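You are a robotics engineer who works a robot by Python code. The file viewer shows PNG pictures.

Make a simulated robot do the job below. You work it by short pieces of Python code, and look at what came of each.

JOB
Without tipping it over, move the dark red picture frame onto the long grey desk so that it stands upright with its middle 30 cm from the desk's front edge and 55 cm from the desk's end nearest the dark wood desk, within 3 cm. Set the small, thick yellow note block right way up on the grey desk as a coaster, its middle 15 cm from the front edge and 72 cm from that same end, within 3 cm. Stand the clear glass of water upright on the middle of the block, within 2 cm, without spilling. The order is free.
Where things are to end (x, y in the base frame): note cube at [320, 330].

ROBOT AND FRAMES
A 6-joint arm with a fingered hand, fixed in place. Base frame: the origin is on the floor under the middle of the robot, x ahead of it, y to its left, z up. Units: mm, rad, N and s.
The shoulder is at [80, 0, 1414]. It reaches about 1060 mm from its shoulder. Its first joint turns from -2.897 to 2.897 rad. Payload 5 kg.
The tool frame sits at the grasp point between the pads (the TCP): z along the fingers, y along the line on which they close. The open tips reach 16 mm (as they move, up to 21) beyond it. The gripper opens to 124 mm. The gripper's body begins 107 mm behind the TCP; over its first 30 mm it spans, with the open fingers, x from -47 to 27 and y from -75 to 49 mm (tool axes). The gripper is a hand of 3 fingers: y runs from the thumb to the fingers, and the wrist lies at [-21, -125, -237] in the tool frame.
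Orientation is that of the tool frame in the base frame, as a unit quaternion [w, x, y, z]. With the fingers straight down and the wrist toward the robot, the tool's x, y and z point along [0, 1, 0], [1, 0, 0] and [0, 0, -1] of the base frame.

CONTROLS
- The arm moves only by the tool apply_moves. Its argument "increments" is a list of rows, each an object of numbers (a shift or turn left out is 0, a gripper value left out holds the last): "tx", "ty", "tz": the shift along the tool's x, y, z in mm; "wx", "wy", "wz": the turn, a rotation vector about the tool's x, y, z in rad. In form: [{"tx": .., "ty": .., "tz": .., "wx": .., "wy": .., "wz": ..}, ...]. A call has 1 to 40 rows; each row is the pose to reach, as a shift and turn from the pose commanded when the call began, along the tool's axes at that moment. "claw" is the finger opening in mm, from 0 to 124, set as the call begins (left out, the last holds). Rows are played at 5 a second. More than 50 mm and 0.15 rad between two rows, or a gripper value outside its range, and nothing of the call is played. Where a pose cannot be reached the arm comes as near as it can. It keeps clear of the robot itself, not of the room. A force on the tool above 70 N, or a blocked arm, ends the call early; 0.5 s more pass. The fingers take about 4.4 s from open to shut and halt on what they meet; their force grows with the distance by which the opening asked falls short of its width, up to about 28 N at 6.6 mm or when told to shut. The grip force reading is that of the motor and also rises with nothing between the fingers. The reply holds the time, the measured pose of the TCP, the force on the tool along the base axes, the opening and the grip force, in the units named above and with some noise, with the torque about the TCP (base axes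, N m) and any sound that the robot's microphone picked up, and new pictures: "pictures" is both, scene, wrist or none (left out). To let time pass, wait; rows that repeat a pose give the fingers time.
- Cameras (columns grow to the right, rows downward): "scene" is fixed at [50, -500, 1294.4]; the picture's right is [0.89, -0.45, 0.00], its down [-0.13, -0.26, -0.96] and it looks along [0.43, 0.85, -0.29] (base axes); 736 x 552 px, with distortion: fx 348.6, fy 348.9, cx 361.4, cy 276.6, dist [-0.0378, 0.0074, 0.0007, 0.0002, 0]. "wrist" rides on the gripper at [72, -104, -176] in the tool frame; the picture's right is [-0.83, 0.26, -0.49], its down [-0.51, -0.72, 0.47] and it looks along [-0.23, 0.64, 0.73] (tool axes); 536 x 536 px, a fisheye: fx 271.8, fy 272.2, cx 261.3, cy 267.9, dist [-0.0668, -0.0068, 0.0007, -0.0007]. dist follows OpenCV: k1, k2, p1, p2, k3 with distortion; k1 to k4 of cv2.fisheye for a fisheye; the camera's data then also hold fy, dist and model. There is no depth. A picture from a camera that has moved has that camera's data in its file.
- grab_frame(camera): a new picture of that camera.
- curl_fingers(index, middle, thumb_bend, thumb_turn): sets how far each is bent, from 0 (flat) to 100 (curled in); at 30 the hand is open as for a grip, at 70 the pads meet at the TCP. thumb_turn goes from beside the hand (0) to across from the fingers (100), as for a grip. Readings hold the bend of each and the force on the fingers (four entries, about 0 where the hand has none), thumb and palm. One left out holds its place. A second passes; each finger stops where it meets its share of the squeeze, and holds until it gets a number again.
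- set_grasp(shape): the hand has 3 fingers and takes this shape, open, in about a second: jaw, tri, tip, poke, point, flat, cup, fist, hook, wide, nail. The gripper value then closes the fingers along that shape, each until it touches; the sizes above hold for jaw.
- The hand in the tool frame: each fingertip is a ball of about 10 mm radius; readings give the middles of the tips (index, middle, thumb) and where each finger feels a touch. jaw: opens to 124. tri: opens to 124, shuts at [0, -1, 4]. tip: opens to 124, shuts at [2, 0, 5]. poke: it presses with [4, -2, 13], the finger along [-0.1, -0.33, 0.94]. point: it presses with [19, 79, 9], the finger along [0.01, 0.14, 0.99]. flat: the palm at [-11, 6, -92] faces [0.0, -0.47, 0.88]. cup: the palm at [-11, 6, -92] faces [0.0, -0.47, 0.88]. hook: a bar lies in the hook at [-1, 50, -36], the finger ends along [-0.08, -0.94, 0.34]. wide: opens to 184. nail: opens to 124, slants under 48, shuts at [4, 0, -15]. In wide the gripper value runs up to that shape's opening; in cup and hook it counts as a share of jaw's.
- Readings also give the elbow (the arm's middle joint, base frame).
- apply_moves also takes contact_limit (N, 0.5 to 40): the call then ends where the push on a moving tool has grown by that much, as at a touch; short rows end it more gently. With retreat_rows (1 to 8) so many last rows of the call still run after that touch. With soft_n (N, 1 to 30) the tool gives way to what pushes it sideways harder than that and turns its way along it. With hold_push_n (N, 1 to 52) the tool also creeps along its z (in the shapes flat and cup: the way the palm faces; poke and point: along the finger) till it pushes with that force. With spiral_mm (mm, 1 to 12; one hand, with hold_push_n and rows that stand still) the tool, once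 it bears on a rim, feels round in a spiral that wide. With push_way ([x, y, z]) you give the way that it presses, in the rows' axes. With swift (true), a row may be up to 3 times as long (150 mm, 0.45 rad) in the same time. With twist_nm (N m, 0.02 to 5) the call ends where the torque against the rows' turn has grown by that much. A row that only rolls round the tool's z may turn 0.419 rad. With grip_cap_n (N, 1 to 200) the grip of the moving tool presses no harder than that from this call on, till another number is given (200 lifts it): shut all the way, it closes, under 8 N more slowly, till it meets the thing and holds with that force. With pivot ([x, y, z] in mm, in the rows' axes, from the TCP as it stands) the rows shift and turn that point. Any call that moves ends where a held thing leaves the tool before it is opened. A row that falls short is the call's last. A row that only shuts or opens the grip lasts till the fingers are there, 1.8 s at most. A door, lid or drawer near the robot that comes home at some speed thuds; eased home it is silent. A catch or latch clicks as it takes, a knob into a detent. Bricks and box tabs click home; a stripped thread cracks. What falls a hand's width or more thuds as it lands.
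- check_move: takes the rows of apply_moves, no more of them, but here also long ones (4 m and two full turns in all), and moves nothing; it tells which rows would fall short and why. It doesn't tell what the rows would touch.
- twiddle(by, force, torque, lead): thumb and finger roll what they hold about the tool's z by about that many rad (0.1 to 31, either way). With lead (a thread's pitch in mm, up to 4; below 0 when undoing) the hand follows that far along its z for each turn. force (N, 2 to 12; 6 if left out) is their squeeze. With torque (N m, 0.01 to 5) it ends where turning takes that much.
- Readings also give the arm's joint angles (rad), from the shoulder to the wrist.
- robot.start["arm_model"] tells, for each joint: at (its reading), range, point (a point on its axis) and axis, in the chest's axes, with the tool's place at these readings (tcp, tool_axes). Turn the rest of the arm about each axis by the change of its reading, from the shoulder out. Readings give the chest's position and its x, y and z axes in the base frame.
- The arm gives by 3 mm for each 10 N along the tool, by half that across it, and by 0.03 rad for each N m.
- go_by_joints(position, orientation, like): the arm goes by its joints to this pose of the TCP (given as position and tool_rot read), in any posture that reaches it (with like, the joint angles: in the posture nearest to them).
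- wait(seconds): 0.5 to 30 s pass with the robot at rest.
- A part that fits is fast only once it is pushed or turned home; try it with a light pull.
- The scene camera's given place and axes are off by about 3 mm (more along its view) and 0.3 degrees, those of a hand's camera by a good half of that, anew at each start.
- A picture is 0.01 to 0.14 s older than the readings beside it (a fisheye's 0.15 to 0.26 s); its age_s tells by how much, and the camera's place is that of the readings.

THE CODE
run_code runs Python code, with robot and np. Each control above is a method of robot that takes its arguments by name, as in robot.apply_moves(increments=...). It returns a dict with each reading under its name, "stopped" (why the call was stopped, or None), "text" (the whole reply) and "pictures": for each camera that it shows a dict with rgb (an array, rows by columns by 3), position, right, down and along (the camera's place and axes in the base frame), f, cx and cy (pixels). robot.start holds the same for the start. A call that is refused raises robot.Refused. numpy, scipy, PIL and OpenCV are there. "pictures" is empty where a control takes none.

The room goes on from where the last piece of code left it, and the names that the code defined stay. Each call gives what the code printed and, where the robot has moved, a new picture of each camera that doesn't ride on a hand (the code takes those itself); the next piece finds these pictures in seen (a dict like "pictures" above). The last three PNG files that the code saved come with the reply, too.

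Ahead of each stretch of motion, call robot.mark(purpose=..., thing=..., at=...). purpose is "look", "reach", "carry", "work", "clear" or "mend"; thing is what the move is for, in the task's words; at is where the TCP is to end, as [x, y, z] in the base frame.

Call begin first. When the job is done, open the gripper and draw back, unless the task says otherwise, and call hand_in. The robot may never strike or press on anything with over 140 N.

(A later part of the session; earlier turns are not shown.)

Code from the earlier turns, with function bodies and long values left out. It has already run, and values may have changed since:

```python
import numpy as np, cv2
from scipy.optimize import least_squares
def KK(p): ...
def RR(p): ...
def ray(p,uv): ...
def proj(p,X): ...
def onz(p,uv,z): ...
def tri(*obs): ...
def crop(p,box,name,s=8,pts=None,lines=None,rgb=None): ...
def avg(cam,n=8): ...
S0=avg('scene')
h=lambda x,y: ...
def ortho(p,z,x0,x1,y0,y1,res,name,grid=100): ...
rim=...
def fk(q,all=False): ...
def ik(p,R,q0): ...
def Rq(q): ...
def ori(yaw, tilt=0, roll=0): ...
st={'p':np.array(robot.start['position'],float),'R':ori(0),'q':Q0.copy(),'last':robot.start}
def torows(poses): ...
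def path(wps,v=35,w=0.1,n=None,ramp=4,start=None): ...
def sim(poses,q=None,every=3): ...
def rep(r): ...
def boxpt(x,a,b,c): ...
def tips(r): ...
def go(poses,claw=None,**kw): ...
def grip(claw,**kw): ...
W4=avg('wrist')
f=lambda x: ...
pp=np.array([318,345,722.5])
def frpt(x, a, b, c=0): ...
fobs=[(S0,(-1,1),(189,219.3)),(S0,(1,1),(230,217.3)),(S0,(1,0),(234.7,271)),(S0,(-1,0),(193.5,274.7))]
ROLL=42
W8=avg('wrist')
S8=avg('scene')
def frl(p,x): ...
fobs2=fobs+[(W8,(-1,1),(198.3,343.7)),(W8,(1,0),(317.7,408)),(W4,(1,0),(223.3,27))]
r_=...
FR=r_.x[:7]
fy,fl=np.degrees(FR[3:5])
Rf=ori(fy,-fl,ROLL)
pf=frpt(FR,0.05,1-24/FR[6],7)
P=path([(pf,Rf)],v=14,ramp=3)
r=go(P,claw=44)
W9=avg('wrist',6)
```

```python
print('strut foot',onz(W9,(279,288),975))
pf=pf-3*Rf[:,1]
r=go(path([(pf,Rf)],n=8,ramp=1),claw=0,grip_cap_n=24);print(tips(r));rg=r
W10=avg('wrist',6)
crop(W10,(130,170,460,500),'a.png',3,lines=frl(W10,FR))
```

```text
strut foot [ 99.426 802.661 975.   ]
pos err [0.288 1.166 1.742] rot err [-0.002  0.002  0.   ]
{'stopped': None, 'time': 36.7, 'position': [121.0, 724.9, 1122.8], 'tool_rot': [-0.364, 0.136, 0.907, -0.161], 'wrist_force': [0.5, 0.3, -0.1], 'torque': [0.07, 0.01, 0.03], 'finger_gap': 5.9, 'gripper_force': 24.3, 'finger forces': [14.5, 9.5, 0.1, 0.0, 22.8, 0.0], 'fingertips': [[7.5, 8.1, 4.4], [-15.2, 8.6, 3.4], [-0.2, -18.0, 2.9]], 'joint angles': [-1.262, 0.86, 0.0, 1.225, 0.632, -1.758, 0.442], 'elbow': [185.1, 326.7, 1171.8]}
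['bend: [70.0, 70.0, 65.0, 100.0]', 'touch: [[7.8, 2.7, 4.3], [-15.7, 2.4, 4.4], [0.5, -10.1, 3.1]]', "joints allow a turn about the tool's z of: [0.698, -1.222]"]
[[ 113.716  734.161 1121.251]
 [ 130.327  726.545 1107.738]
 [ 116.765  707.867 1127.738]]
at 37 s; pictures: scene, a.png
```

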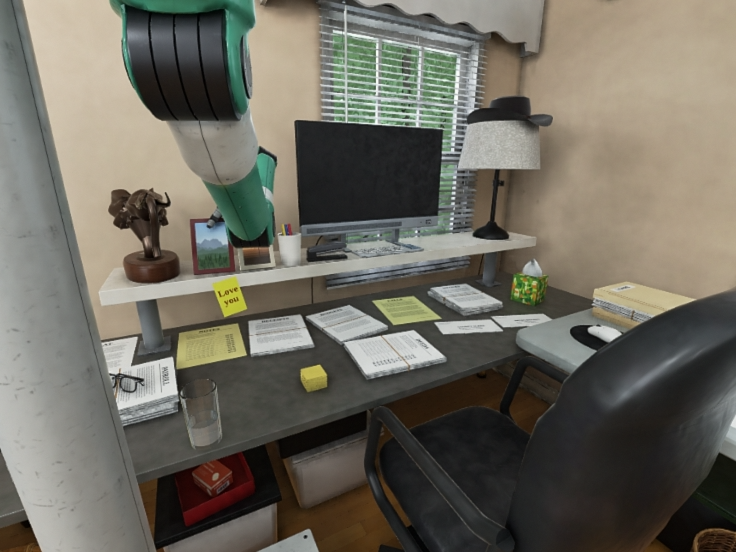

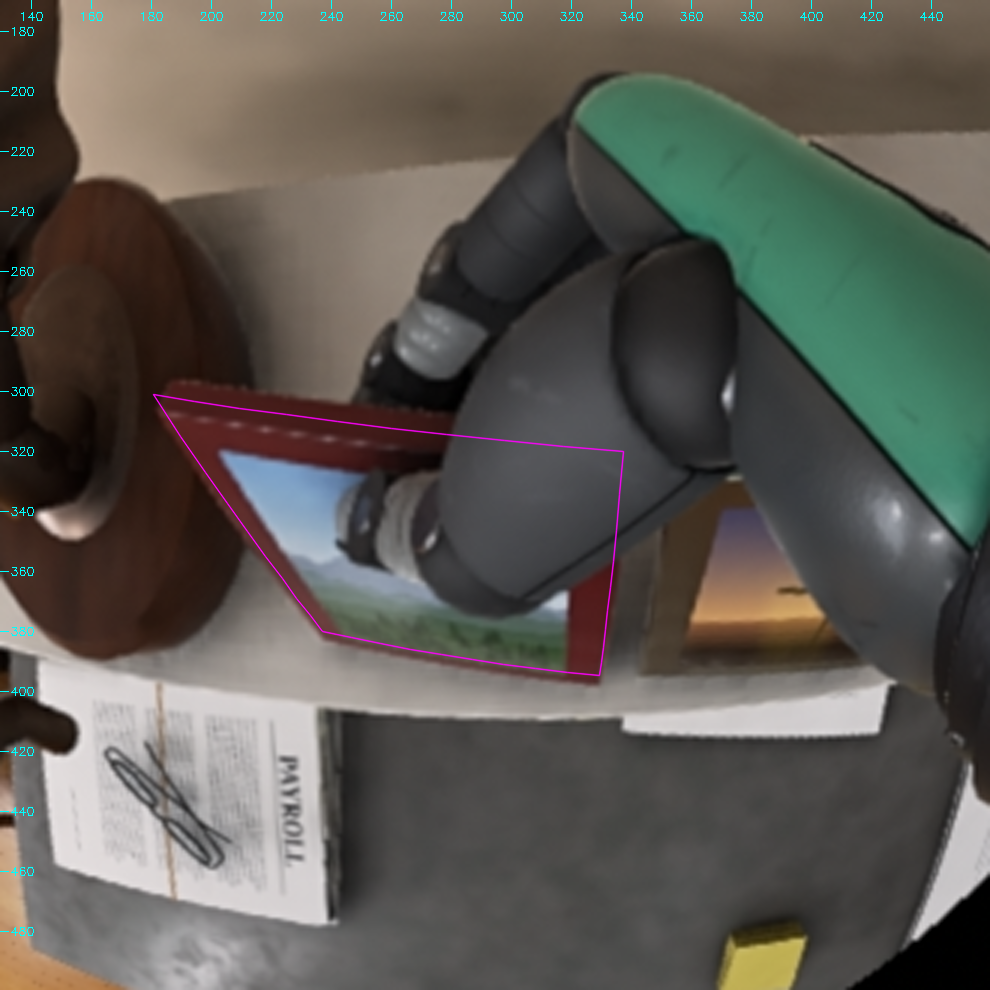

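```python
pF=np.array([155,506,pf[2]-275.3])
robot.mark(purpose='carry',thing='dark red picture frame',at=pF.tolist())
r=go(path([(pf+[-2,-6,24],Rf)],v=8,ramp=2));print(tips(r))
W11=avg('wrist',6)
def held(x,r0,r1):
    A=Rq(r1['tool_rot'])@Rq(r0['tool_rot']).T
    return lambda *k: A@(frpt(x,*k)-np.array(r0['position']))+np.array(r1['position'])
crop(W11,(130,170,460,500),'a.png',3,lines=frl(W10,FR))
RF=ori(fy,-fl,ROLL)
P=path([(np.array([122,640,1148]),ori(fy-1,-20,ROLL)),(np.array([150,530,1140]),ori(70,-12,ROLL)),(np.array([160,492,1085]),ori(70,-12,ROLL)),(np.array([157,498,960]),ori(77,-19,ROLL)),(pF+[0,0,18],RF)],v=24,w=0.05)
q=sim(P,every=2);print(len(P),robot.check_move(increments=torows(P))['text'])
loc=lambda X:Rf.T@(np.array(X)-pf)
pts=[loc(frpt(FR,-1,0,13)),loc(frpt(FR,1,0,13)),loc([105,805,975]),loc([150,800,975]),np.array([0,52,-105.]),np.array([-40,50,-105.])]
for p,R in P: print(np.round(p),[np.round(p+R@a).tolist() for a in pts])
```

```text
pos err [0.188 0.666 0.342] rot err [-0.002  0.002  0.   ]
{'stopped': None, 'time': 38.4, 'position': [118.9, 718.4, 1145.4], 'tool_rot': [-0.364, 0.136, 0.907, -0.161], 'wrist_force': [0.1, -0.6, -2.7], 'torque': [0.06, -0.03, 0.01], 'finger_gap': 5.9, 'gripper_force': 23.6, 'finger forces': [14.3, 9.4, 0.0, 0.1, 22.9, 0.1], 'fingertips': [[7.5, 8.1, 4.4], [-15.2, 8.6, 3.4], [-0.2, -18.0, 2.9]], 'joint angles': [-1.262, 0.873, 0.0, 1.272, 0.639, -1.803, 0.478], 'elbow': [184.1, 325.2, 1176.4]}
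['bend: [70.0, 70.0, 65.0, 100.0]', 'touch: [[8.3, 1.6, 3.9], [-15.2, 1.7, 3.6], [0.0, -9.9, 3.4]]', "joints allow a turn about the tool's z of: [0.524, -1.222]"]
[[ 111.616  727.661 1143.851]
 [ 128.227  720.045 1130.338]
 [ 114.665  701.367 1150.338]]
0 [ 119.  716. 1145.] err 0.0 [-1.26  0.87  0.    1.28  0.64 -1.81  0.48] elbow [ 184.  325. 1175.] wrist [ 284.  640. 1343.]
2 [ 119.  689. 1147.] err 0.0 [-1.25  0.8   0.    1.41  0.66 -1.86  0.5 ] elbow [ 184.  309. 1154.] wrist [ 285.  610. 1344.]
4 [ 122.  643. 1148.] err 0.0 [-1.22  0.7   0.    1.63  0.68 -1.92  0.55] elbow [ 182.  278. 1120.] wrist [ 285.  555. 1343.]
6 [ 129.  600. 1147.] err 0.0 [-1.18  0.58  0.    1.84  0.69 -1.94  0.6 ] elbow [ 179.  241. 1088.] wrist [ 283.  492. 1339.]
8 [ 140.  564. 1145.] err 0.0 [-1.14  0.48  0.    2.02  0.68 -1.93  0.63] elbow [ 175.  204. 1063.] wrist [ 282.  434. 1333.]
10 [ 152.  522. 1136.] err 0.0 [-1.07  0.38  0.    2.16  0.7  -1.94  0.63] elbow [ 170.  166. 1042.] wrist [ 286.  379. 1321.]
12 [ 159.  495. 1100.] err 0.0 [-1.03  0.27  0.    2.19  0.71 -1.9   0.56] elbow [ 157.  127. 1024.] wrist [ 293.  352. 1285.]
14 [ 160.  493. 1054.] err 0.0 [-1.02  0.2   0.    2.13  0.69 -1.83  0.47] elbow [ 144.  104. 1015.] wrist [ 297.  355. 1240.]
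16 [ 158.  495. 1008.] err 0.0 [-1.03  0.19  0.    2.01  0.69 -1.79  0.39] elbow [ 140.   99. 1013.] wrist [ 305.  374. 1198.]
18 [157. 498. 962.] err 0.0 [-1.04  0.19  0.    1.88  0.69 -1.76  0.3 ] elbow [ 139.  100. 1013.] wrist [ 312.  394. 1155.]
20 [156. 501. 915.] err 0.0 [-1.05  0.19  0.    1.75  0.68 -1.71  0.21] elbow [ 139.  102. 1013.] wrist [ 317.  411. 1111.]
22 [155. 505. 875.] err 0.0 [-1.06  0.21  0.    1.63  0.67 -1.66  0.14] elbow [ 140.  107. 1015.] wrist [ 320.  426. 1073.]
24 [155. 506. 864.] err 0.0 [-1.06  0.21  0.    1.59  0.66 -1.64  0.12] elbow [ 141.  109. 1016.] wrist [ 321.  430. 1062.]
25 every row is in reach
fingertips at the last pose, as now bent (base frame): [[147.0, 516.0, 863.0], [163.0, 509.0, 849.0], [150.0, 490.0, 869.0]]
[ 119.  716. 1145.] [[47.0, 674.0, 999.0], [170.0, 656.0, 999.0], [103.0, 797.0, 999.0], [148.0, 792.0, 999.0], [199.0, 783.0, 1197.0], [227.0, 767.0, 1173.0]]
[ 119.  706. 1146.] [[47.0, 665.0, 1000.0], [170.0, 647.0, 1000.0], [103.0, 788.0, 1000.0], [148.0, 783.0, 1000.0], [199.0, 774.0, 1198.0], [227.0, 757.0, 1174.0]]
[ 119.  689. 1147.] [[48.0, 649.0, 1000.0], [170.0, 631.0, 1000.0], [103.0, 772.0, 1002.0], [148.0, 767.0, 1002.0], [200.0, 755.0, 1200.0], [227.0, 740.0, 1175.0]]
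[ 120.  666. 1148.] [[49.0, 629.0, 1000.0], [171.0, 611.0, 1000.0], [105.0, 752.0, 1004.0], [150.0, 747.0, 1004.0], [201.0, 732.0, 1202.0], [229.0, 716.0, 1177.0]]
[ 122.  643. 1148.] [[50.0, 609.0, 1000.0], [173.0, 590.0, 1000.0], [108.0, 731.0, 1006.0], [153.0, 726.0, 1006.0], [203.0, 707.0, 1203.0], [231.0, 691.0, 1179.0]]
[ 125.  620. 1148.] [[53.0, 591.0, 999.0], [175.0, 569.0, 999.0], [114.0, 712.0, 1008.0], [159.0, 705.0, 1008.0], [207.0, 680.0, 1205.0], [235.0, 665.0, 1180.0]]
[ 129.  600. 1147.] [[58.0, 578.0, 997.0], [179.0, 550.0, 997.0], [124.0, 696.0, 1009.0], [168.0, 687.0, 1010.0], [214.0, 655.0, 1207.0], [240.0, 639.0, 1182.0]]
[ 134.  582. 1146.] [[63.0, 567.0, 995.0], [183.0, 535.0, 995.0], [133.0, 682.0, 1011.0], [177.0, 672.0, 1012.0], [220.0, 632.0, 1208.0], [247.0, 616.0, 1182.0]]
[ 140.  564. 1145.] [[69.0, 556.0, 992.0], [188.0, 519.0, 993.0], [144.0, 668.0, 1013.0], [187.0, 656.0, 1013.0], [227.0, 610.0, 1208.0], [253.0, 593.0, 1183.0]]
[ 146.  543. 1142.] [[77.0, 542.0, 989.0], [194.0, 501.0, 990.0], [155.0, 650.0, 1013.0], [198.0, 636.0, 1013.0], [235.0, 584.0, 1207.0], [260.0, 567.0, 1182.0]]
[ 152.  522. 1136.] [[83.0, 522.0, 983.0], [199.0, 480.0, 983.0], [162.0, 630.0, 1008.0], [205.0, 615.0, 1008.0], [241.0, 561.0, 1202.0], [266.0, 544.0, 1176.0]]
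[ 156.  506. 1120.] [[87.0, 506.0, 967.0], [204.0, 464.0, 967.0], [167.0, 614.0, 992.0], [210.0, 599.0, 992.0], [245.0, 545.0, 1186.0], [271.0, 528.0, 1160.0]]
[ 159.  495. 1100.] [[90.0, 496.0, 947.0], [206.0, 453.0, 947.0], [169.0, 603.0, 972.0], [212.0, 588.0, 972.0], [248.0, 534.0, 1166.0], [273.0, 517.0, 1140.0]]
[ 160.  492. 1077.] [[91.0, 492.0, 924.0], [207.0, 450.0, 924.0], [170.0, 599.0, 949.0], [213.0, 585.0, 949.0], [249.0, 531.0, 1143.0], [274.0, 514.0, 1117.0]]
[ 160.  493. 1054.] [[90.0, 490.0, 902.0], [207.0, 449.0, 902.0], [168.0, 598.0, 924.0], [211.0, 585.0, 924.0], [248.0, 534.0, 1119.0], [274.0, 517.0, 1093.0]]
[ 159.  494. 1031.] [[88.0, 485.0, 879.0], [206.0, 448.0, 879.0], [164.0, 596.0, 898.0], [207.0, 584.0, 899.0], [247.0, 539.0, 1094.0], [273.0, 521.0, 1068.0]]
[ 158.  495. 1008.] [[87.0, 481.0, 857.0], [206.0, 446.0, 857.0], [159.0, 594.0, 872.0], [203.0, 583.0, 873.0], [246.0, 544.0, 1069.0], [272.0, 527.0, 1044.0]]
[158. 496. 985.] [[85.0, 476.0, 835.0], [205.0, 445.0, 835.0], [154.0, 592.0, 847.0], [199.0, 582.0, 847.0], [244.0, 550.0, 1043.0], [270.0, 533.0, 1019.0]]
[157. 498. 962.] [[84.0, 472.0, 812.0], [205.0, 444.0, 813.0], [151.0, 590.0, 821.0], [195.0, 581.0, 821.0], [242.0, 555.0, 1018.0], [269.0, 538.0, 994.0]]
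[157. 499. 938.] [[84.0, 469.0, 790.0], [205.0, 444.0, 790.0], [148.0, 589.0, 797.0], [192.0, 581.0, 797.0], [241.0, 559.0, 994.0], [268.0, 542.0, 969.0]]
[156. 501. 915.] [[83.0, 467.0, 768.0], [205.0, 444.0, 768.0], [145.0, 588.0, 772.0], [190.0, 581.0, 772.0], [239.0, 563.0, 969.0], [266.0, 547.0, 945.0]]
[156. 503. 893.] [[83.0, 466.0, 746.0], [205.0, 445.0, 746.0], [142.0, 588.0, 748.0], [187.0, 581.0, 748.0], [238.0, 568.0, 946.0], [265.0, 551.0, 922.0]]
[155. 505. 875.] [[83.0, 464.0, 729.0], [206.0, 446.0, 729.0], [140.0, 587.0, 730.0], [185.0, 582.0, 730.0], [236.0, 571.0, 927.0], [264.0, 555.0, 903.0]]
[155. 506. 866.] [[83.0, 464.0, 720.0], [206.0, 446.0, 720.0], [139.0, 587.0, 720.0], [184.0, 582.0, 720.0], [236.0, 573.0, 917.0], [263.0, 557.0, 894.0]]
[155. 506. 864.] [[83.0, 464.0, 718.0], [206.0, 446.0, 718.0], [139.0, 587.0, 718.0], [184.0, 582.0, 718.0], [236.0, 574.0, 915.0], [263.0, 557.0, 891.0]]
at 38 s; pictures: scene, a.png
```

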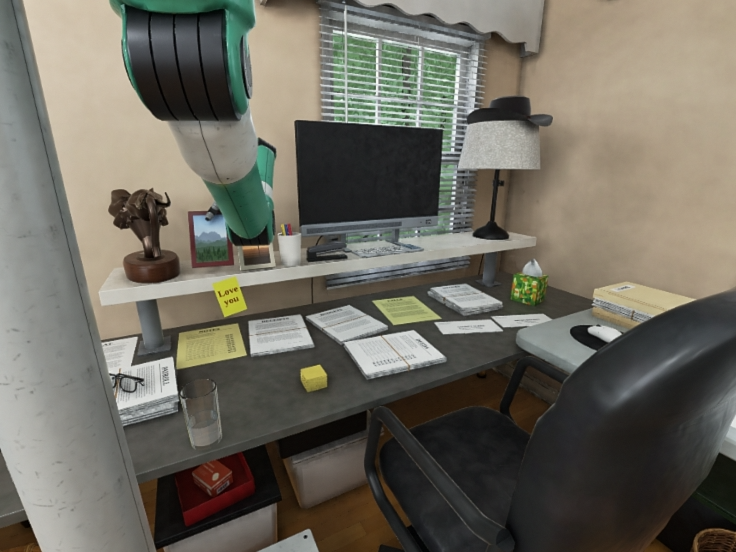

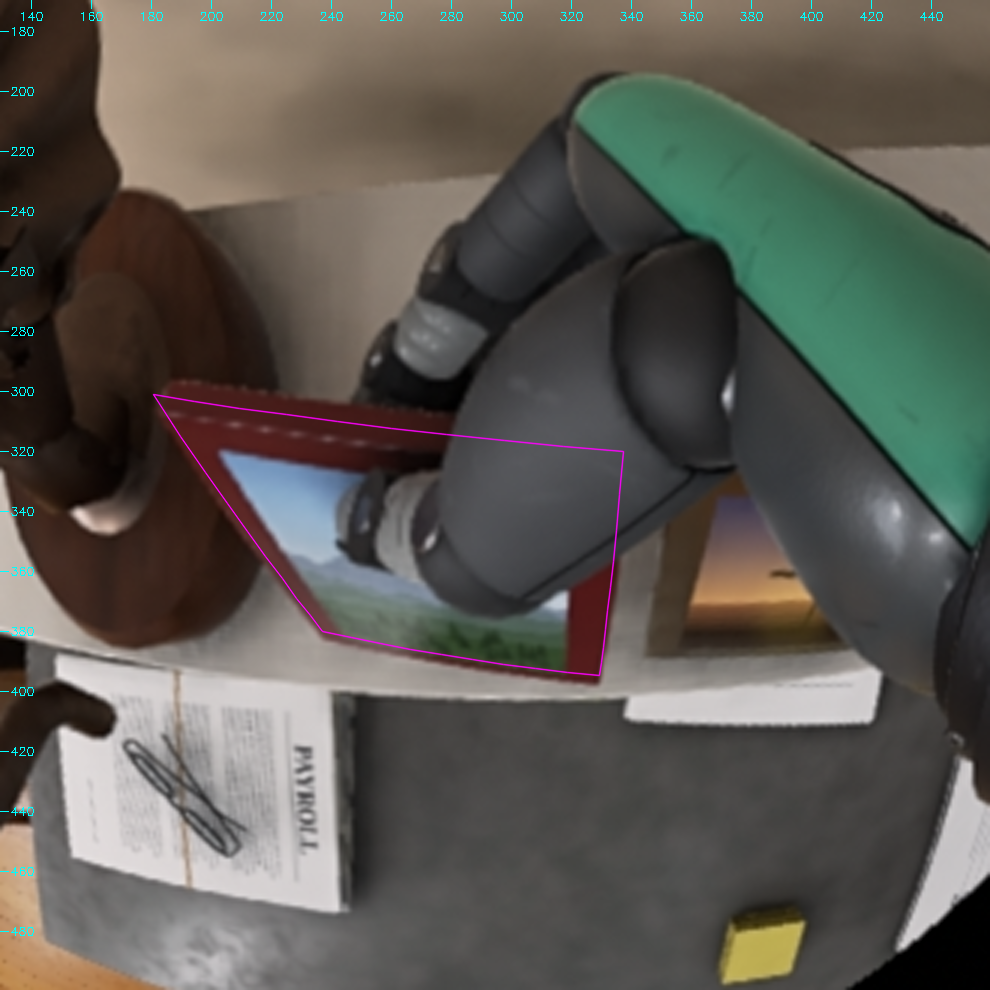

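```python
RF=ori(88,-fl,ROLL);pF=np.array([151,504,pf[2]-275.3])
P=path([(np.array([117,640,1148]),ori(fy-1,-19,ROLL)),(np.array([126,530,1136]),ori(74,-10,ROLL)),(np.array([140,490,1075]),ori(75,-11,ROLL)),(np.array([148,496,960]),ori(83,-19,ROLL)),(pF+[0,0,16],RF)],v=22,w=0.05)
q=sim(P,every=2);t=robot.check_move(increments=torows(P))['text'];print(len(P),t)
for p,R in P: print(np.round(p),[np.round(p+R@a).tolist() for a in pts[:5]])
```

```text
0 [ 119.  716. 1145.] err 0.0 [-1.26  0.87  0.    1.28  0.64 -1.81  0.48] elbow [ 184.  325. 1175.] wrist [ 284.  640. 1343.]
2 [ 117.  691. 1147.] err 0.0 [-1.25  0.8   0.    1.41  0.66 -1.85  0.5 ] elbow [ 183.  309. 1154.] wrist [ 283.  611. 1344.]
4 [ 117.  649. 1148.] err 0.0 [-1.23  0.7   0.    1.62  0.68 -1.9   0.54] elbow [ 180.  279. 1121.] wrist [ 280.  559. 1342.]
6 [ 118.  606. 1147.] err 0.0 [-1.2   0.59  0.    1.83  0.69 -1.92  0.58] elbow [ 175.  244. 1089.] wrist [ 275.  499. 1338.]
8 [ 122.  563. 1143.] err 0.0 [-1.16  0.46  0.    2.03  0.69 -1.91  0.6 ] elbow [ 167.  201. 1059.] wrist [ 269.  435. 1328.]
10 [ 127.  523. 1132.] err 0.0 [-1.11  0.36  0.    2.16  0.71 -1.91  0.59] elbow [ 160.  162. 1038.] wrist [ 270.  383. 1314.]
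12 [ 136.  497. 1100.] err 0.0 [-1.06  0.27  0.    2.19  0.73 -1.89  0.52] elbow [ 151.  129. 1023.] wrist [ 279.  360. 1282.]
14 [ 142.  490. 1059.] err 0.0 [-1.04  0.21  0.    2.13  0.73 -1.84  0.43] elbow [ 142.  107. 1015.] wrist [ 289.  360. 1243.]
16 [ 145.  492. 1016.] err 0.0 [-1.04  0.2   0.    2.01  0.73 -1.83  0.34] elbow [ 141.  106. 1015.] wrist [ 301.  380. 1205.]
18 [147. 495. 973.] err 0.0 [-1.05  0.22  0.    1.88  0.72 -1.81  0.26] elbow [ 143.  110. 1016.] wrist [ 311.  404. 1166.]
20 [149. 498. 931.] err 0.0 [-1.06  0.22  0.    1.75  0.7  -1.78  0.17] elbow [ 144.  113. 1017.] wrist [ 318.  422. 1126.]
22 [150. 502. 889.] err 0.0 [-1.06  0.24  0.    1.62  0.69 -1.73  0.08] elbow [ 146.  119. 1019.] wrist [ 322.  437. 1086.]
24 [151. 504. 864.] err 0.0 [-1.07  0.25  0.    1.54  0.68 -1.69  0.04] elbow [ 147.  123. 1021.] wrist [ 324.  446. 1062.]
25 [151. 504. 862.] err 0.0 [-1.07  0.25  0.    1.53  0.68 -1.69  0.03] elbow [ 147.  123. 1021.] wrist [ 324.  446. 1060.]
26 every row is in reach
fingertips at the last pose, as now bent (base frame): [[142.0, 513.0, 861.0], [159.0, 508.0, 847.0], [148.0, 487.0, 867.0]]
[ 119.  716. 1145.] [[47.0, 674.0, 999.0], [170.0, 656.0, 999.0], [103.0, 797.0, 999.0], [148.0, 792.0, 999.0], [199.0, 783.0, 1197.0]]
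[ 118.  707. 1146.] [[46.0, 666.0, 1000.0], [169.0, 648.0, 1000.0], [102.0, 789.0, 1001.0], [147.0, 784.0, 1001.0], [199.0, 774.0, 1198.0]]
[ 117.  691. 1147.] [[46.0, 652.0, 1000.0], [169.0, 634.0, 1000.0], [102.0, 775.0, 1003.0], [147.0, 770.0, 1003.0], [198.0, 757.0, 1200.0]]
[ 117.  670. 1148.] [[46.0, 634.0, 1000.0], [168.0, 616.0, 1000.0], [102.0, 757.0, 1005.0], [147.0, 752.0, 1005.0], [198.0, 735.0, 1202.0]]
[ 117.  649. 1148.] [[46.0, 616.0, 999.0], [168.0, 597.0, 999.0], [104.0, 739.0, 1007.0], [149.0, 733.0, 1007.0], [198.0, 712.0, 1204.0]]
[ 117.  627. 1148.] [[47.0, 599.0, 998.0], [169.0, 578.0, 998.0], [106.0, 721.0, 1009.0], [151.0, 714.0, 1009.0], [199.0, 688.0, 1206.0]]
[ 118.  606. 1147.] [[48.0, 584.0, 996.0], [170.0, 561.0, 996.0], [110.0, 704.0, 1011.0], [155.0, 697.0, 1011.0], [201.0, 663.0, 1207.0]]
[ 120.  585. 1145.] [[50.0, 571.0, 993.0], [171.0, 543.0, 993.0], [115.0, 688.0, 1013.0], [160.0, 679.0, 1013.0], [203.0, 637.0, 1208.0]]
[ 122.  563. 1143.] [[53.0, 557.0, 990.0], [173.0, 526.0, 990.0], [121.0, 671.0, 1014.0], [166.0, 661.0, 1014.0], [206.0, 611.0, 1208.0]]
[ 124.  543. 1139.] [[56.0, 542.0, 986.0], [176.0, 508.0, 986.0], [127.0, 654.0, 1013.0], [171.0, 643.0, 1014.0], [209.0, 586.0, 1206.0]]
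[ 127.  523. 1132.] [[60.0, 523.0, 979.0], [179.0, 489.0, 979.0], [131.0, 635.0, 1007.0], [175.0, 624.0, 1008.0], [213.0, 566.0, 1200.0]]
[ 132.  508. 1118.] [[64.0, 508.0, 964.0], [183.0, 474.0, 964.0], [135.0, 620.0, 992.0], [179.0, 609.0, 993.0], [217.0, 551.0, 1185.0]]
[ 136.  497. 1100.] [[68.0, 496.0, 946.0], [187.0, 462.0, 946.0], [139.0, 608.0, 974.0], [182.0, 597.0, 974.0], [221.0, 541.0, 1167.0]]
[ 139.  490. 1080.] [[71.0, 488.0, 926.0], [191.0, 455.0, 926.0], [141.0, 601.0, 953.0], [185.0, 590.0, 954.0], [224.0, 536.0, 1147.0]]
[ 142.  490. 1059.] [[73.0, 485.0, 905.0], [193.0, 454.0, 905.0], [142.0, 599.0, 931.0], [186.0, 589.0, 931.0], [226.0, 537.0, 1125.0]]
[ 144.  491. 1037.] [[74.0, 480.0, 885.0], [195.0, 452.0, 885.0], [140.0, 597.0, 907.0], [185.0, 588.0, 907.0], [227.0, 542.0, 1102.0]]
[ 145.  492. 1016.] [[75.0, 475.0, 864.0], [197.0, 451.0, 864.0], [138.0, 594.0, 882.0], [182.0, 586.0, 883.0], [228.0, 547.0, 1078.0]]
[146. 494. 995.] [[76.0, 469.0, 844.0], [199.0, 449.0, 844.0], [135.0, 591.0, 858.0], [180.0, 585.0, 858.0], [227.0, 553.0, 1055.0]]
[147. 495. 973.] [[78.0, 465.0, 824.0], [200.0, 448.0, 824.0], [133.0, 588.0, 834.0], [178.0, 583.0, 834.0], [227.0, 559.0, 1031.0]]
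[148. 497. 952.] [[79.0, 461.0, 803.0], [202.0, 447.0, 803.0], [131.0, 586.0, 811.0], [176.0, 582.0, 811.0], [227.0, 563.0, 1008.0]]
[149. 498. 931.] [[80.0, 459.0, 783.0], [203.0, 447.0, 783.0], [130.0, 585.0, 788.0], [175.0, 582.0, 788.0], [226.0, 567.0, 986.0]]
[150. 500. 909.] [[81.0, 457.0, 762.0], [205.0, 448.0, 762.0], [129.0, 584.0, 765.0], [174.0, 582.0, 765.0], [226.0, 571.0, 963.0]]
[150. 502. 889.] [[83.0, 455.0, 742.0], [206.0, 449.0, 742.0], [128.0, 583.0, 744.0], [173.0, 582.0, 744.0], [225.0, 575.0, 941.0]]
[151. 503. 872.] [[84.0, 455.0, 726.0], [207.0, 449.0, 726.0], [127.0, 583.0, 727.0], [172.0, 583.0, 727.0], [224.0, 578.0, 924.0]]
[151. 504. 864.] [[84.0, 454.0, 718.0], [208.0, 450.0, 718.0], [127.0, 583.0, 718.0], [172.0, 583.0, 718.0], [224.0, 579.0, 915.0]]
[151. 504. 862.] [[84.0, 454.0, 716.0], [208.0, 450.0, 716.0], [127.0, 583.0, 716.0], [172.0, 583.0, 716.0], [224.0, 580.0, 913.0]]
at 38 s; pictures: scene
```

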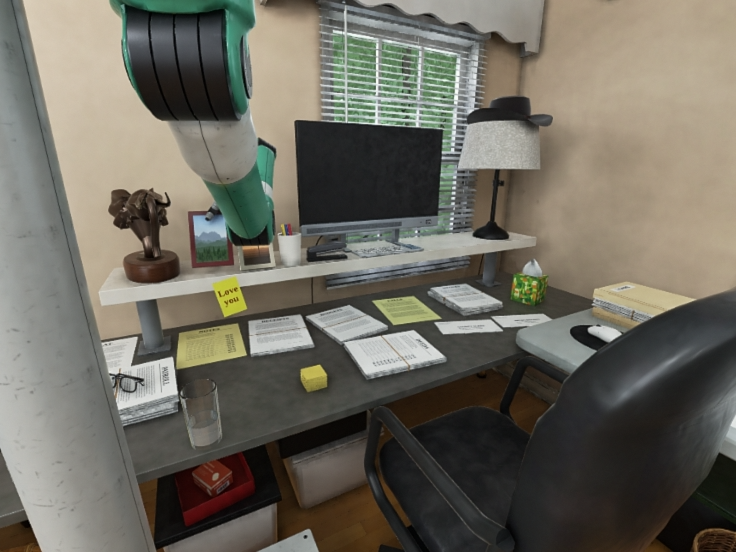

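```python
robot.mark(purpose='carry',thing='dark red picture frame',at=pF.tolist())
r=go(P)
W12=avg('wrist',6);S12=avg('scene')
crop(W12,(0,0,536,536),'a.png',2,lines=frl(W10,FR))
g=held(FR,rg,r)
crop(S12,(170,280,300,410),'b.png',7,pts=proj(S12,[g(a,b) for a in(-1,1) for b in (0,1)]))
print(g(0,0),g(0,.5,6),g(0,1))
```

```text
pos err [0.2   1.5   1.942] rot err [-0.002  0.003 -0.002]
{'stopped': None, 'time': 44.0, 'position': [151.2, 505.5, 863.7], 'tool_rot': [-0.356, 0.088, 0.913, -0.18], 'wrist_force': [-0.3, 0.0, -2.9], 'torque': [0.1, -0.04, -0.01], 'finger_gap': 5.0, 'gripper_force': 24.0, 'finger forces': [14.1, 8.8, 0.0, 0.0, 22.0, 0.0], 'fingertips': [[9.0, 7.8, 4.5], [-15.6, 8.7, 5.2], [-0.2, -18.0, 2.9]], 'joint angles': [-1.072, 0.251, 0.0, 1.534, 0.679, -1.689, 0.037], 'elbow': [146.3, 125.1, 1023.4]}
['bend: [70.0, 70.0, 65.0, 100.0]', 'touch: [[8.8, 2.1, 5.0], [-14.3, 2.0, 5.3], [-0.1, -9.9, 3.4]]', "joints allow a turn about the tool's z of: [1.047, -1.396]"]
[145.32  440.617 721.255] [146.955 480.874 801.103] [148.189 510.086 885.626]
at 44 s; pictures: scene, a.png, b.png
```

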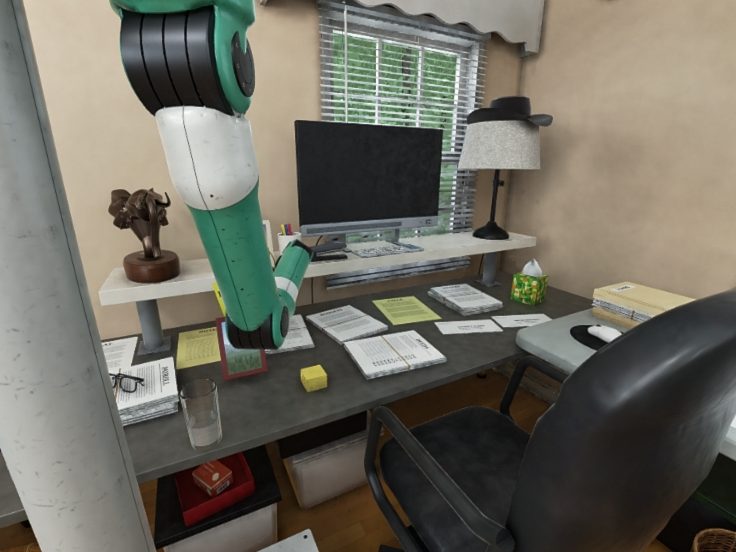

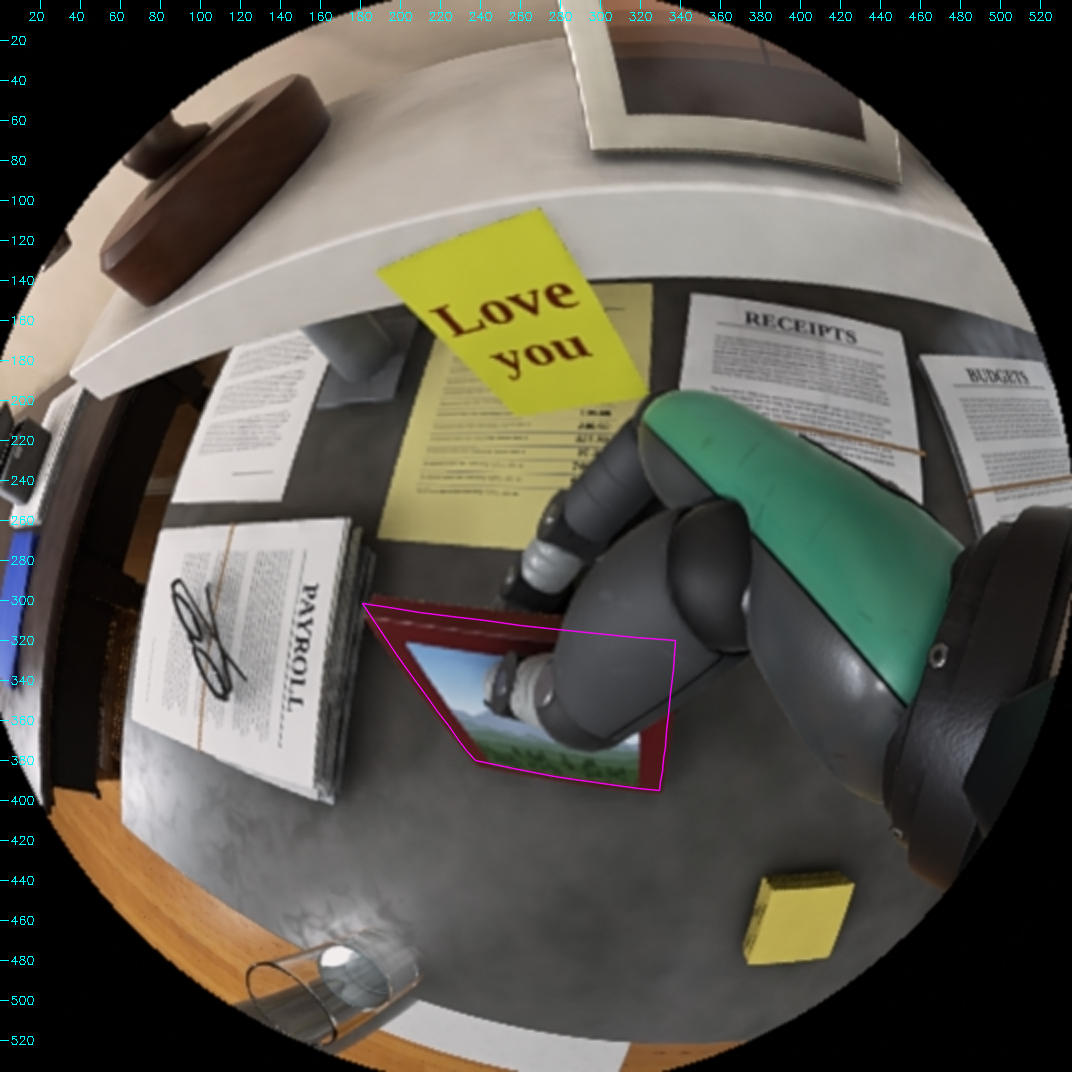

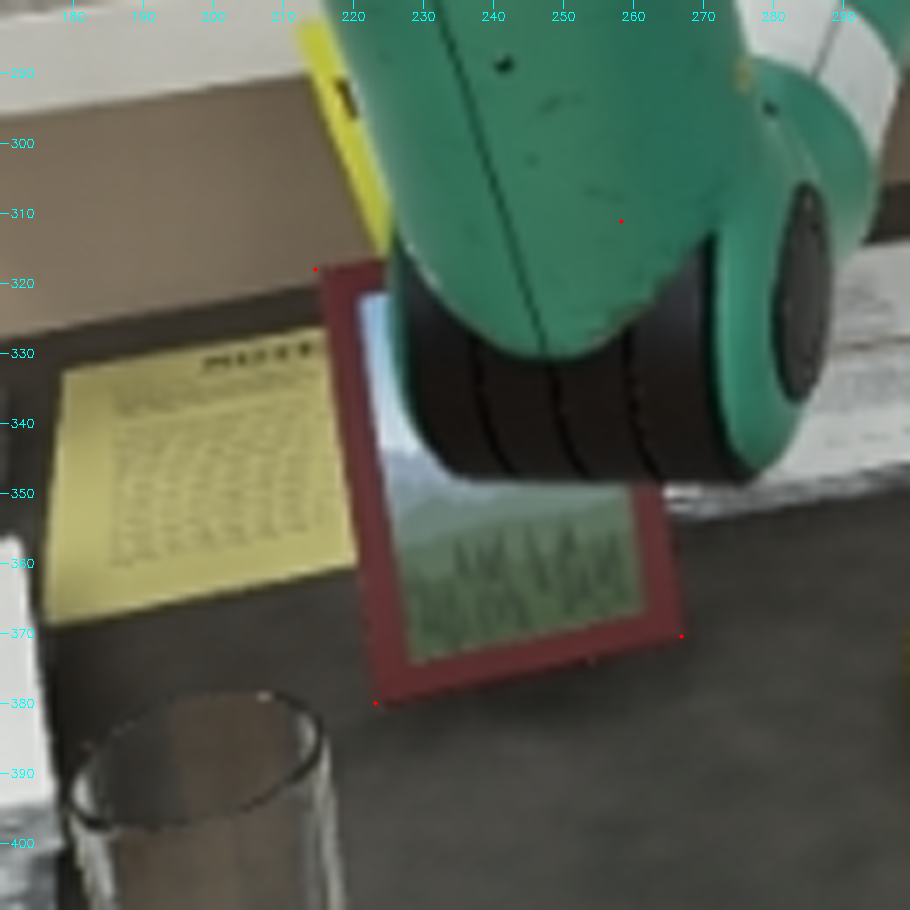

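```python
pF=pF+[2,7,0]
r=go([(pF+d,RF) for d in ([-1.4,-5,13],[-.6,-2.5,9.5],[0,-.5,6],[0,0,3],[0,0,1],[0,0,-0.7],[0,0,-2],[0,0,-3])],contact_limit=4)
```

```text
pos err [0.5   2.    3.142] rot err [-0.002  0.003 -0.002]
{'stopped': "stopped in row 8: the force on the tool changed by as much as was asked; the commanded pose now lies on the row's line, as far along as the tool got", 'time': 46.4, 'position': [153.5, 513.0, 845.9], 'tool_rot': [-0.356, 0.088, 0.913, -0.18], 'wrist_force': [0.1, -0.6, -1.6], 'torque': [0.04, -0.01, 0.01], 'finger_gap': 4.9, 'gripper_force': 24.3, 'finger forces': [14.7, 8.2, 0.0, 0.0, 22.2, 0.0], 'fingertips': [[9.0, 7.8, 4.5], [-15.6, 8.7, 5.2], [1.4, -17.9, 2.9]], 'joint angles': [-1.073, 0.265, 0.0, 1.466, 0.675, -1.648, 0.003], 'elbow': [149.0, 126.8, 1026.4]}
['bend: [70.0, 70.0, 65.0, 100.0]', 'touch: [[9.7, 1.7, 5.0], [-14.7, 1.8, 5.5], [1.9, -9.8, 2.9]]', "joints allow a turn about the tool's z of: [1.047, -1.222]", "stopped in row 8: the force on the tool changed by as much as was asked; the commanded pose now lies on the row's line, as far along as the tool got"]
at 46 s; pictures: scene
```

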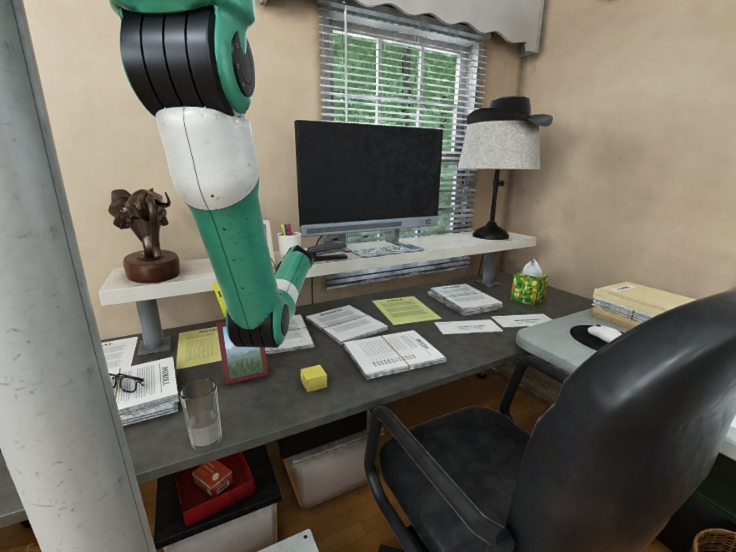

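```python
st['R']=RF;st['p']=np.array([pF[0],pF[1],845.9])
robot.mark(purpose='clear',thing='dark red picture frame',at=[160,520,915])
r=grip(46)
W13=avg('wrist');S13=avg('scene')
crop(W13,(110,440,230,536),'a.png',9)
crop(W13,(130,170,460,500),'b.png',3,lines=frl(W10,FR))
```

```text
{'stopped': None, 'time': 48.1, 'position': [153.4, 513.0, 845.7], 'tool_rot': [-0.355, 0.088, 0.913, -0.181], 'wrist_force': [0.8, -0.3, 0.6], 'torque': [0.02, 0.04, -0.02], 'finger_gap': 45.6, 'gripper_force': 0.0, 'finger forces': [0.1, 0.0, 0.1, 0.0, 0.1, 0.0], 'fingertips': [[9.5, 32.3, 4.5], [-15.9, 32.7, 5.2], [-1.3, -33.4, 3.3]], 'joint angles': [-1.073, 0.265, 0.0, 1.464, 0.674, -1.648, 0.003], 'elbow': [149.0, 126.8, 1026.4]}
['mean force: [0.07, 0.41, -0.19]', 'bend: [55.0, 55.0, 55.0, 100.0]', "joints allow a turn about the tool's z of: [1.047, -1.222]"]
at 48 s; pictures: scene, a.png, b.png
```

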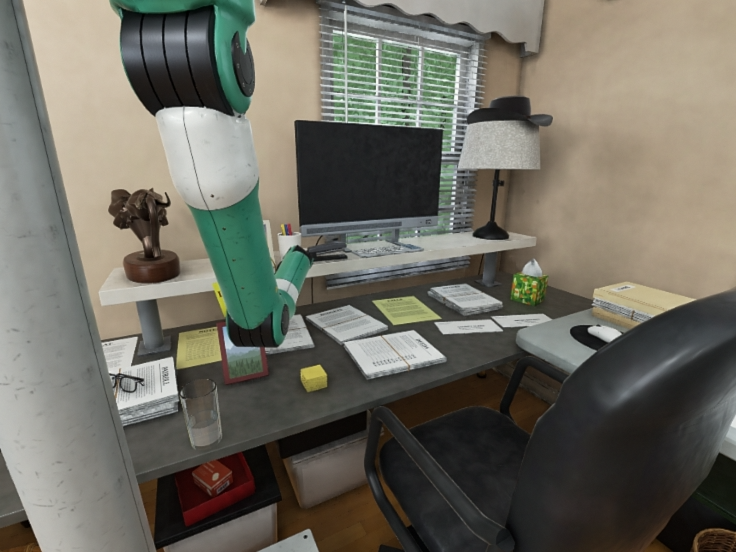

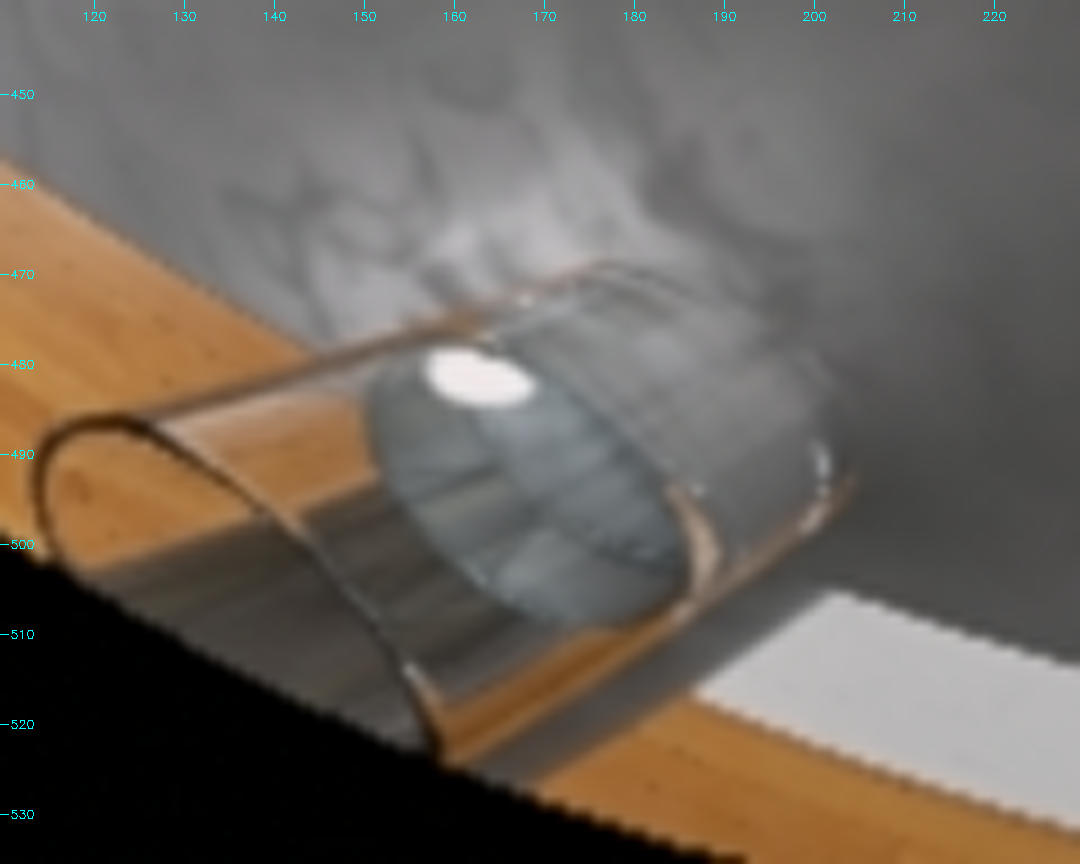

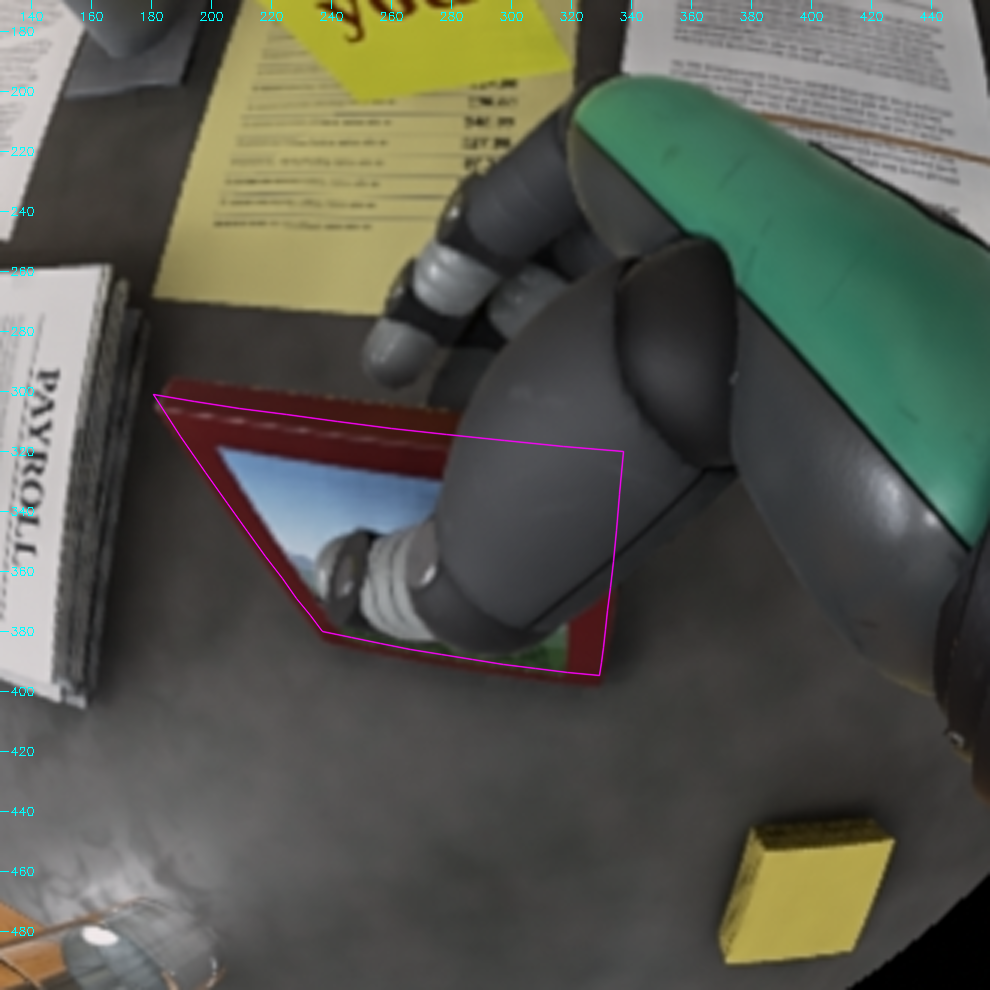

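```python
rimW=[(114.3,500),(113.7,494),(115.5,488.7),(121.5,486.3),(127,487.5),(135,492.5),(143,499.5),(150.5,508),(156,517),(158,522)]
def fitrim(sets,x0=[22,255,830,36]):
    def f(x):
        o=[]
        for p,U in sets:
            Pp=np.array([onz(p,u,x[2]) for u in U]);o+=list(np.hypot(Pp[:,0]-x[0],Pp[:,1]-x[1])-x[3])
        return o
    r=least_squares(f,x0);print(r.x,np.abs(r.fun).max());return r.x
GL=fitrim([(S0,rim),(W13,rimW)])
print('base',[onz(W13,u,699.5) for u in [(177,468.7),(190,472.7),(201,482),(204.5,492)]])
B=[onz(W13,u,740) for u in [(383.7,453),(428,449),(413.7,486.3),(371.3,491)]];print(B,np.mean(B,0))
B=[onz(S8,u,740) for u in [(299.8,368.5),(319.5,363.7),(326.7,374.5),(305.8,379.3)]];print(B,np.mean(B,0))
print('corner',onz(W12,h(123,823),699.5),onz(W12,h(628,1042),699.5))
p0=st['p']
P1=path([(p0+[5,13,58],RF),(p0+[5,-5,98],ori(88,-18,38))],v=20,w=.06,ramp=3)
q=sim(P1,every=2)
Rg=ori(85,0);pg=np.array([GL[0],GL[1],GL[2]-34])+3*Rg[:,0]+2.5*Rg[:,1]
P2=path([(np.array([110,420,950]),ori(87,-8,22)),(pg+[0,0,85],Rg)],v=28,w=.08,start=P1[-1])
q=sim(P2,q,2);sim([(pg,Rg)],q)
print(len(P2),robot.check_move(increments=torows(P1+P2+[(pg,Rg)]))['text'])
```

```text
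[ 22.268 243.741 837.876  36.68 ] 3.177902937910936
base [array([  1.035, 269.36 , 699.5  ]), array([ 25.469, 272.078, 699.5  ]), array([ 45.97 , 260.719, 699.5  ]), array([ 53.448, 240.7  , 699.5  ])]
[array([287.552, 376.27 , 740.   ]), array([348.394, 375.12 , 740.   ]), array([347.098, 315.531, 740.   ]), array([287.39 , 316.192, 740.   ])] [317.608 345.778 740.   ]
[array([290.491, 374.725, 740.   ]), array([351.127, 373.887, 740.   ]), array([349.307, 310.533, 740.   ]), array([288.861, 314.249, 740.   ])] [319.946 343.349 740.   ]
corner [-391.341  208.041  699.5  ] [228.646 206.182 699.5  ]
0 [153. 512. 848.] err 0.0 [-1.07  0.27  0.    1.47  0.67 -1.65  0.01] elbow [ 150.  129. 1023.] wrist [ 326.  454. 1046.]
2 [156. 521. 872.] err 0.0 [-1.08  0.3   0.    1.5   0.68 -1.69  0.04] elbow [ 155.  139. 1028.] wrist [ 329.  463. 1070.]
4 [158. 524. 905.] err 0.0 [-1.08  0.32  0.    1.56  0.69 -1.75  0.09] elbow [ 159.  146. 1031.] wrist [ 331.  466. 1103.]
6 [158. 512. 935.] err 0.0 [-1.07  0.29  0.    1.7   0.68 -1.8   0.1 ] elbow [ 154.  136. 1026.] wrist [ 323.  446. 1137.]
8 [158. 506. 944.] err 0.0 [-1.07  0.27  0.    1.75  0.68 -1.81  0.09] elbow [ 151.  130. 1024.] wrist [ 319.  435. 1148.]
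0 [157. 505. 944.] err 0.0 [-1.07  0.26  0.    1.76  0.67 -1.81  0.09] elbow [ 150.  128. 1023.] wrist [ 317.  433. 1149.]
2 [146. 485. 948.] err 0.0 [-1.09  0.19  0.    1.89  0.63 -1.81  0.07] elbow [ 134.  104. 1013.] wrist [ 292.  406. 1160.]
4 [125. 447. 950.] err 0.0 [-1.13  0.06  0.    2.1   0.54 -1.78  0.02] elbow [ 107.   58. 1001.] wrist [ 246.  355. 1172.]
6 [101. 402. 949.] err 0.0 [-1.21 -0.1   0.    2.29  0.42 -1.72 -0.01] elbow [ 79.  -2. 996.] wrist [ 193.  299. 1180.]
8 [ 77. 358. 940.] err 0.0 [-1.32 -0.28  0.    2.44  0.27 -1.61 -0.01] elbow [  61.  -73. 1003.] wrist [ 142.  245. 1175.]
10 [ 54. 314. 924.] err 0.0 [-1.49 -0.46  0.    2.52  0.1  -1.45  0.06] elbow [  67. -149. 1024.] wrist [  96.  194. 1161.]
12 [ 33. 272. 903.] err 0.0 [-1.74 -0.62  0.    2.54 -0.12 -1.29  0.26] elbow [ 115. -207. 1053.] wrist [  54.  148. 1141.]
14 [ 20. 248. 890.] err 0.0 [-1.94 -0.69  0.    2.53 -0.28 -1.26  0.47] elbow [ 165. -218. 1068.] wrist [  32.  122. 1127.]
15 [ 19. 246. 889.] err 0.0 [-1.96 -0.69  0.    2.53 -0.3  -1.26  0.49] elbow [ 169. -218. 1069.] wrist [  30.  120. 1126.]
0 [ 19. 246. 804.] err 0.0 [-1.96 -0.7   0.    2.3  -0.33 -1.03  0.57] elbow [ 170. -221. 1071.] wrist [  30.  120. 1041.]
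16 every row is in reach
fingertips at the last pose, as now bent (base frame): [[13.0, 281.0, 797.0], [38.0, 279.0, 797.0], [16.0, 213.0, 798.0]]
at 48 s; pictures: scene
```

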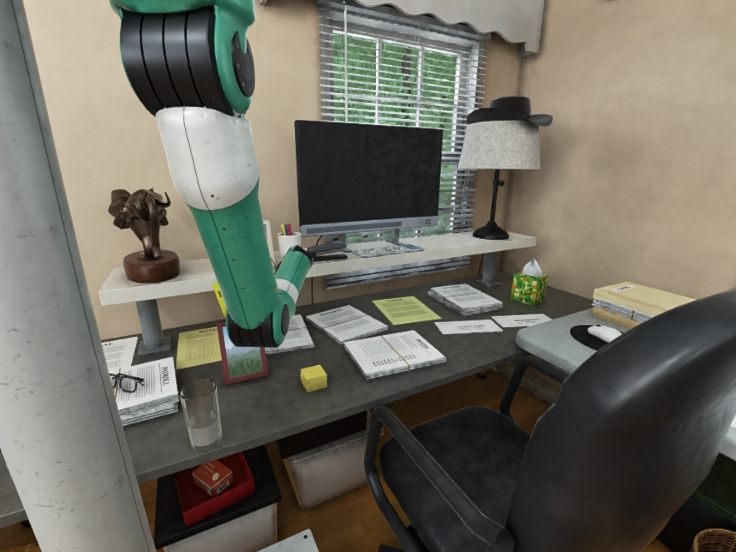

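```python
robot.mark(purpose='clear',thing='dark red picture frame',at=P1[-1][0].tolist())
r=go(P1)
if not r['stopped']:
    P2=path([(np.array([110,420,938]),ori(87,-8,22)),(pg+[0,0,76],Rg)],v=28,w=.08)
    robot.mark(purpose='reach',thing='clear glass of water',at=pg.tolist())
    r=go(P2,claw=108)
W14=avg('wrist');S14=avg('scene')
def circ(p,c,rad): return proj(p,[[c[0]+rad*np.cos(a),c[1]+rad*np.sin(a),c[2]] for a in np.linspace(0,2*np.pi,24)])
crop(W14,(0,0,536,536),'a.png',2)
crop(W14,(150,260,310,420),'b.png',6,pts=np.r_[circ(W14,GL[:3],GL[3]),circ(W14,[GL[0],GL[1],699.5],32)])
```

```text
pos err [ 0.3  1.7 -2.3] rot err [-0.006 -0.003 -0.006]
{'stopped': None, 'time': 50.6, 'position': [158.3, 507.7, 941.6], 'tool_rot': [-0.323, 0.071, 0.933, -0.144], 'wrist_force': [-0.2, 0.1, -0.5], 'torque': [-0.03, 0.0, -0.01], 'finger_gap': 45.6, 'gripper_force': 0.2, 'finger forces': [0.0, 0.0, 0.1, 0.1, 0.1, 0.1], 'fingertips': [[9.5, 32.3, 4.5], [-15.9, 32.7, 5.2], [-1.3, -33.4, 3.3]], 'joint angles': [-1.072, 0.265, 0.0, 1.752, 0.672, -1.806, 0.094], 'elbow': [150.2, 133.4, 1024.4]}
['bend: [55.0, 55.0, 55.0, 100.0]', "joints allow a turn about the tool's z of: [0.698, -1.222]"]
pos err [-0.397  0.407 -2.576] rot err [ 0.002 -0.002 -0.005]
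{'stopped': None, 'time': 54.1, 'position': [19.1, 246.9, 877.3], 'tool_rot': [0.001, 0.046, 0.999, 0.001], 'wrist_force': [-0.6, -0.4, -0.3], 'torque': [-0.05, 0.0, -0.03], 'finger_gap': 109.5, 'gripper_force': 0.2, 'finger forces': [0.1, 0.1, 0.0, 0.0, 0.0, 0.1], 'fingertips': [[9.3, 64.5, 5.4], [-16.6, 62.6, 5.2], [0.4, -64.4, 3.7]], 'joint angles': [-1.976, -0.698, 0.0, 2.498, -0.312, -1.23, 0.515], 'elbow': [172.2, -216.6, 1069.6]}
['bend: [35.0, 35.0, 35.0, 98.0]', "joints allow a turn about the tool's z of: [0.873, -1.571]"]
at 54 s; pictures: scene, a.png, b.png
```

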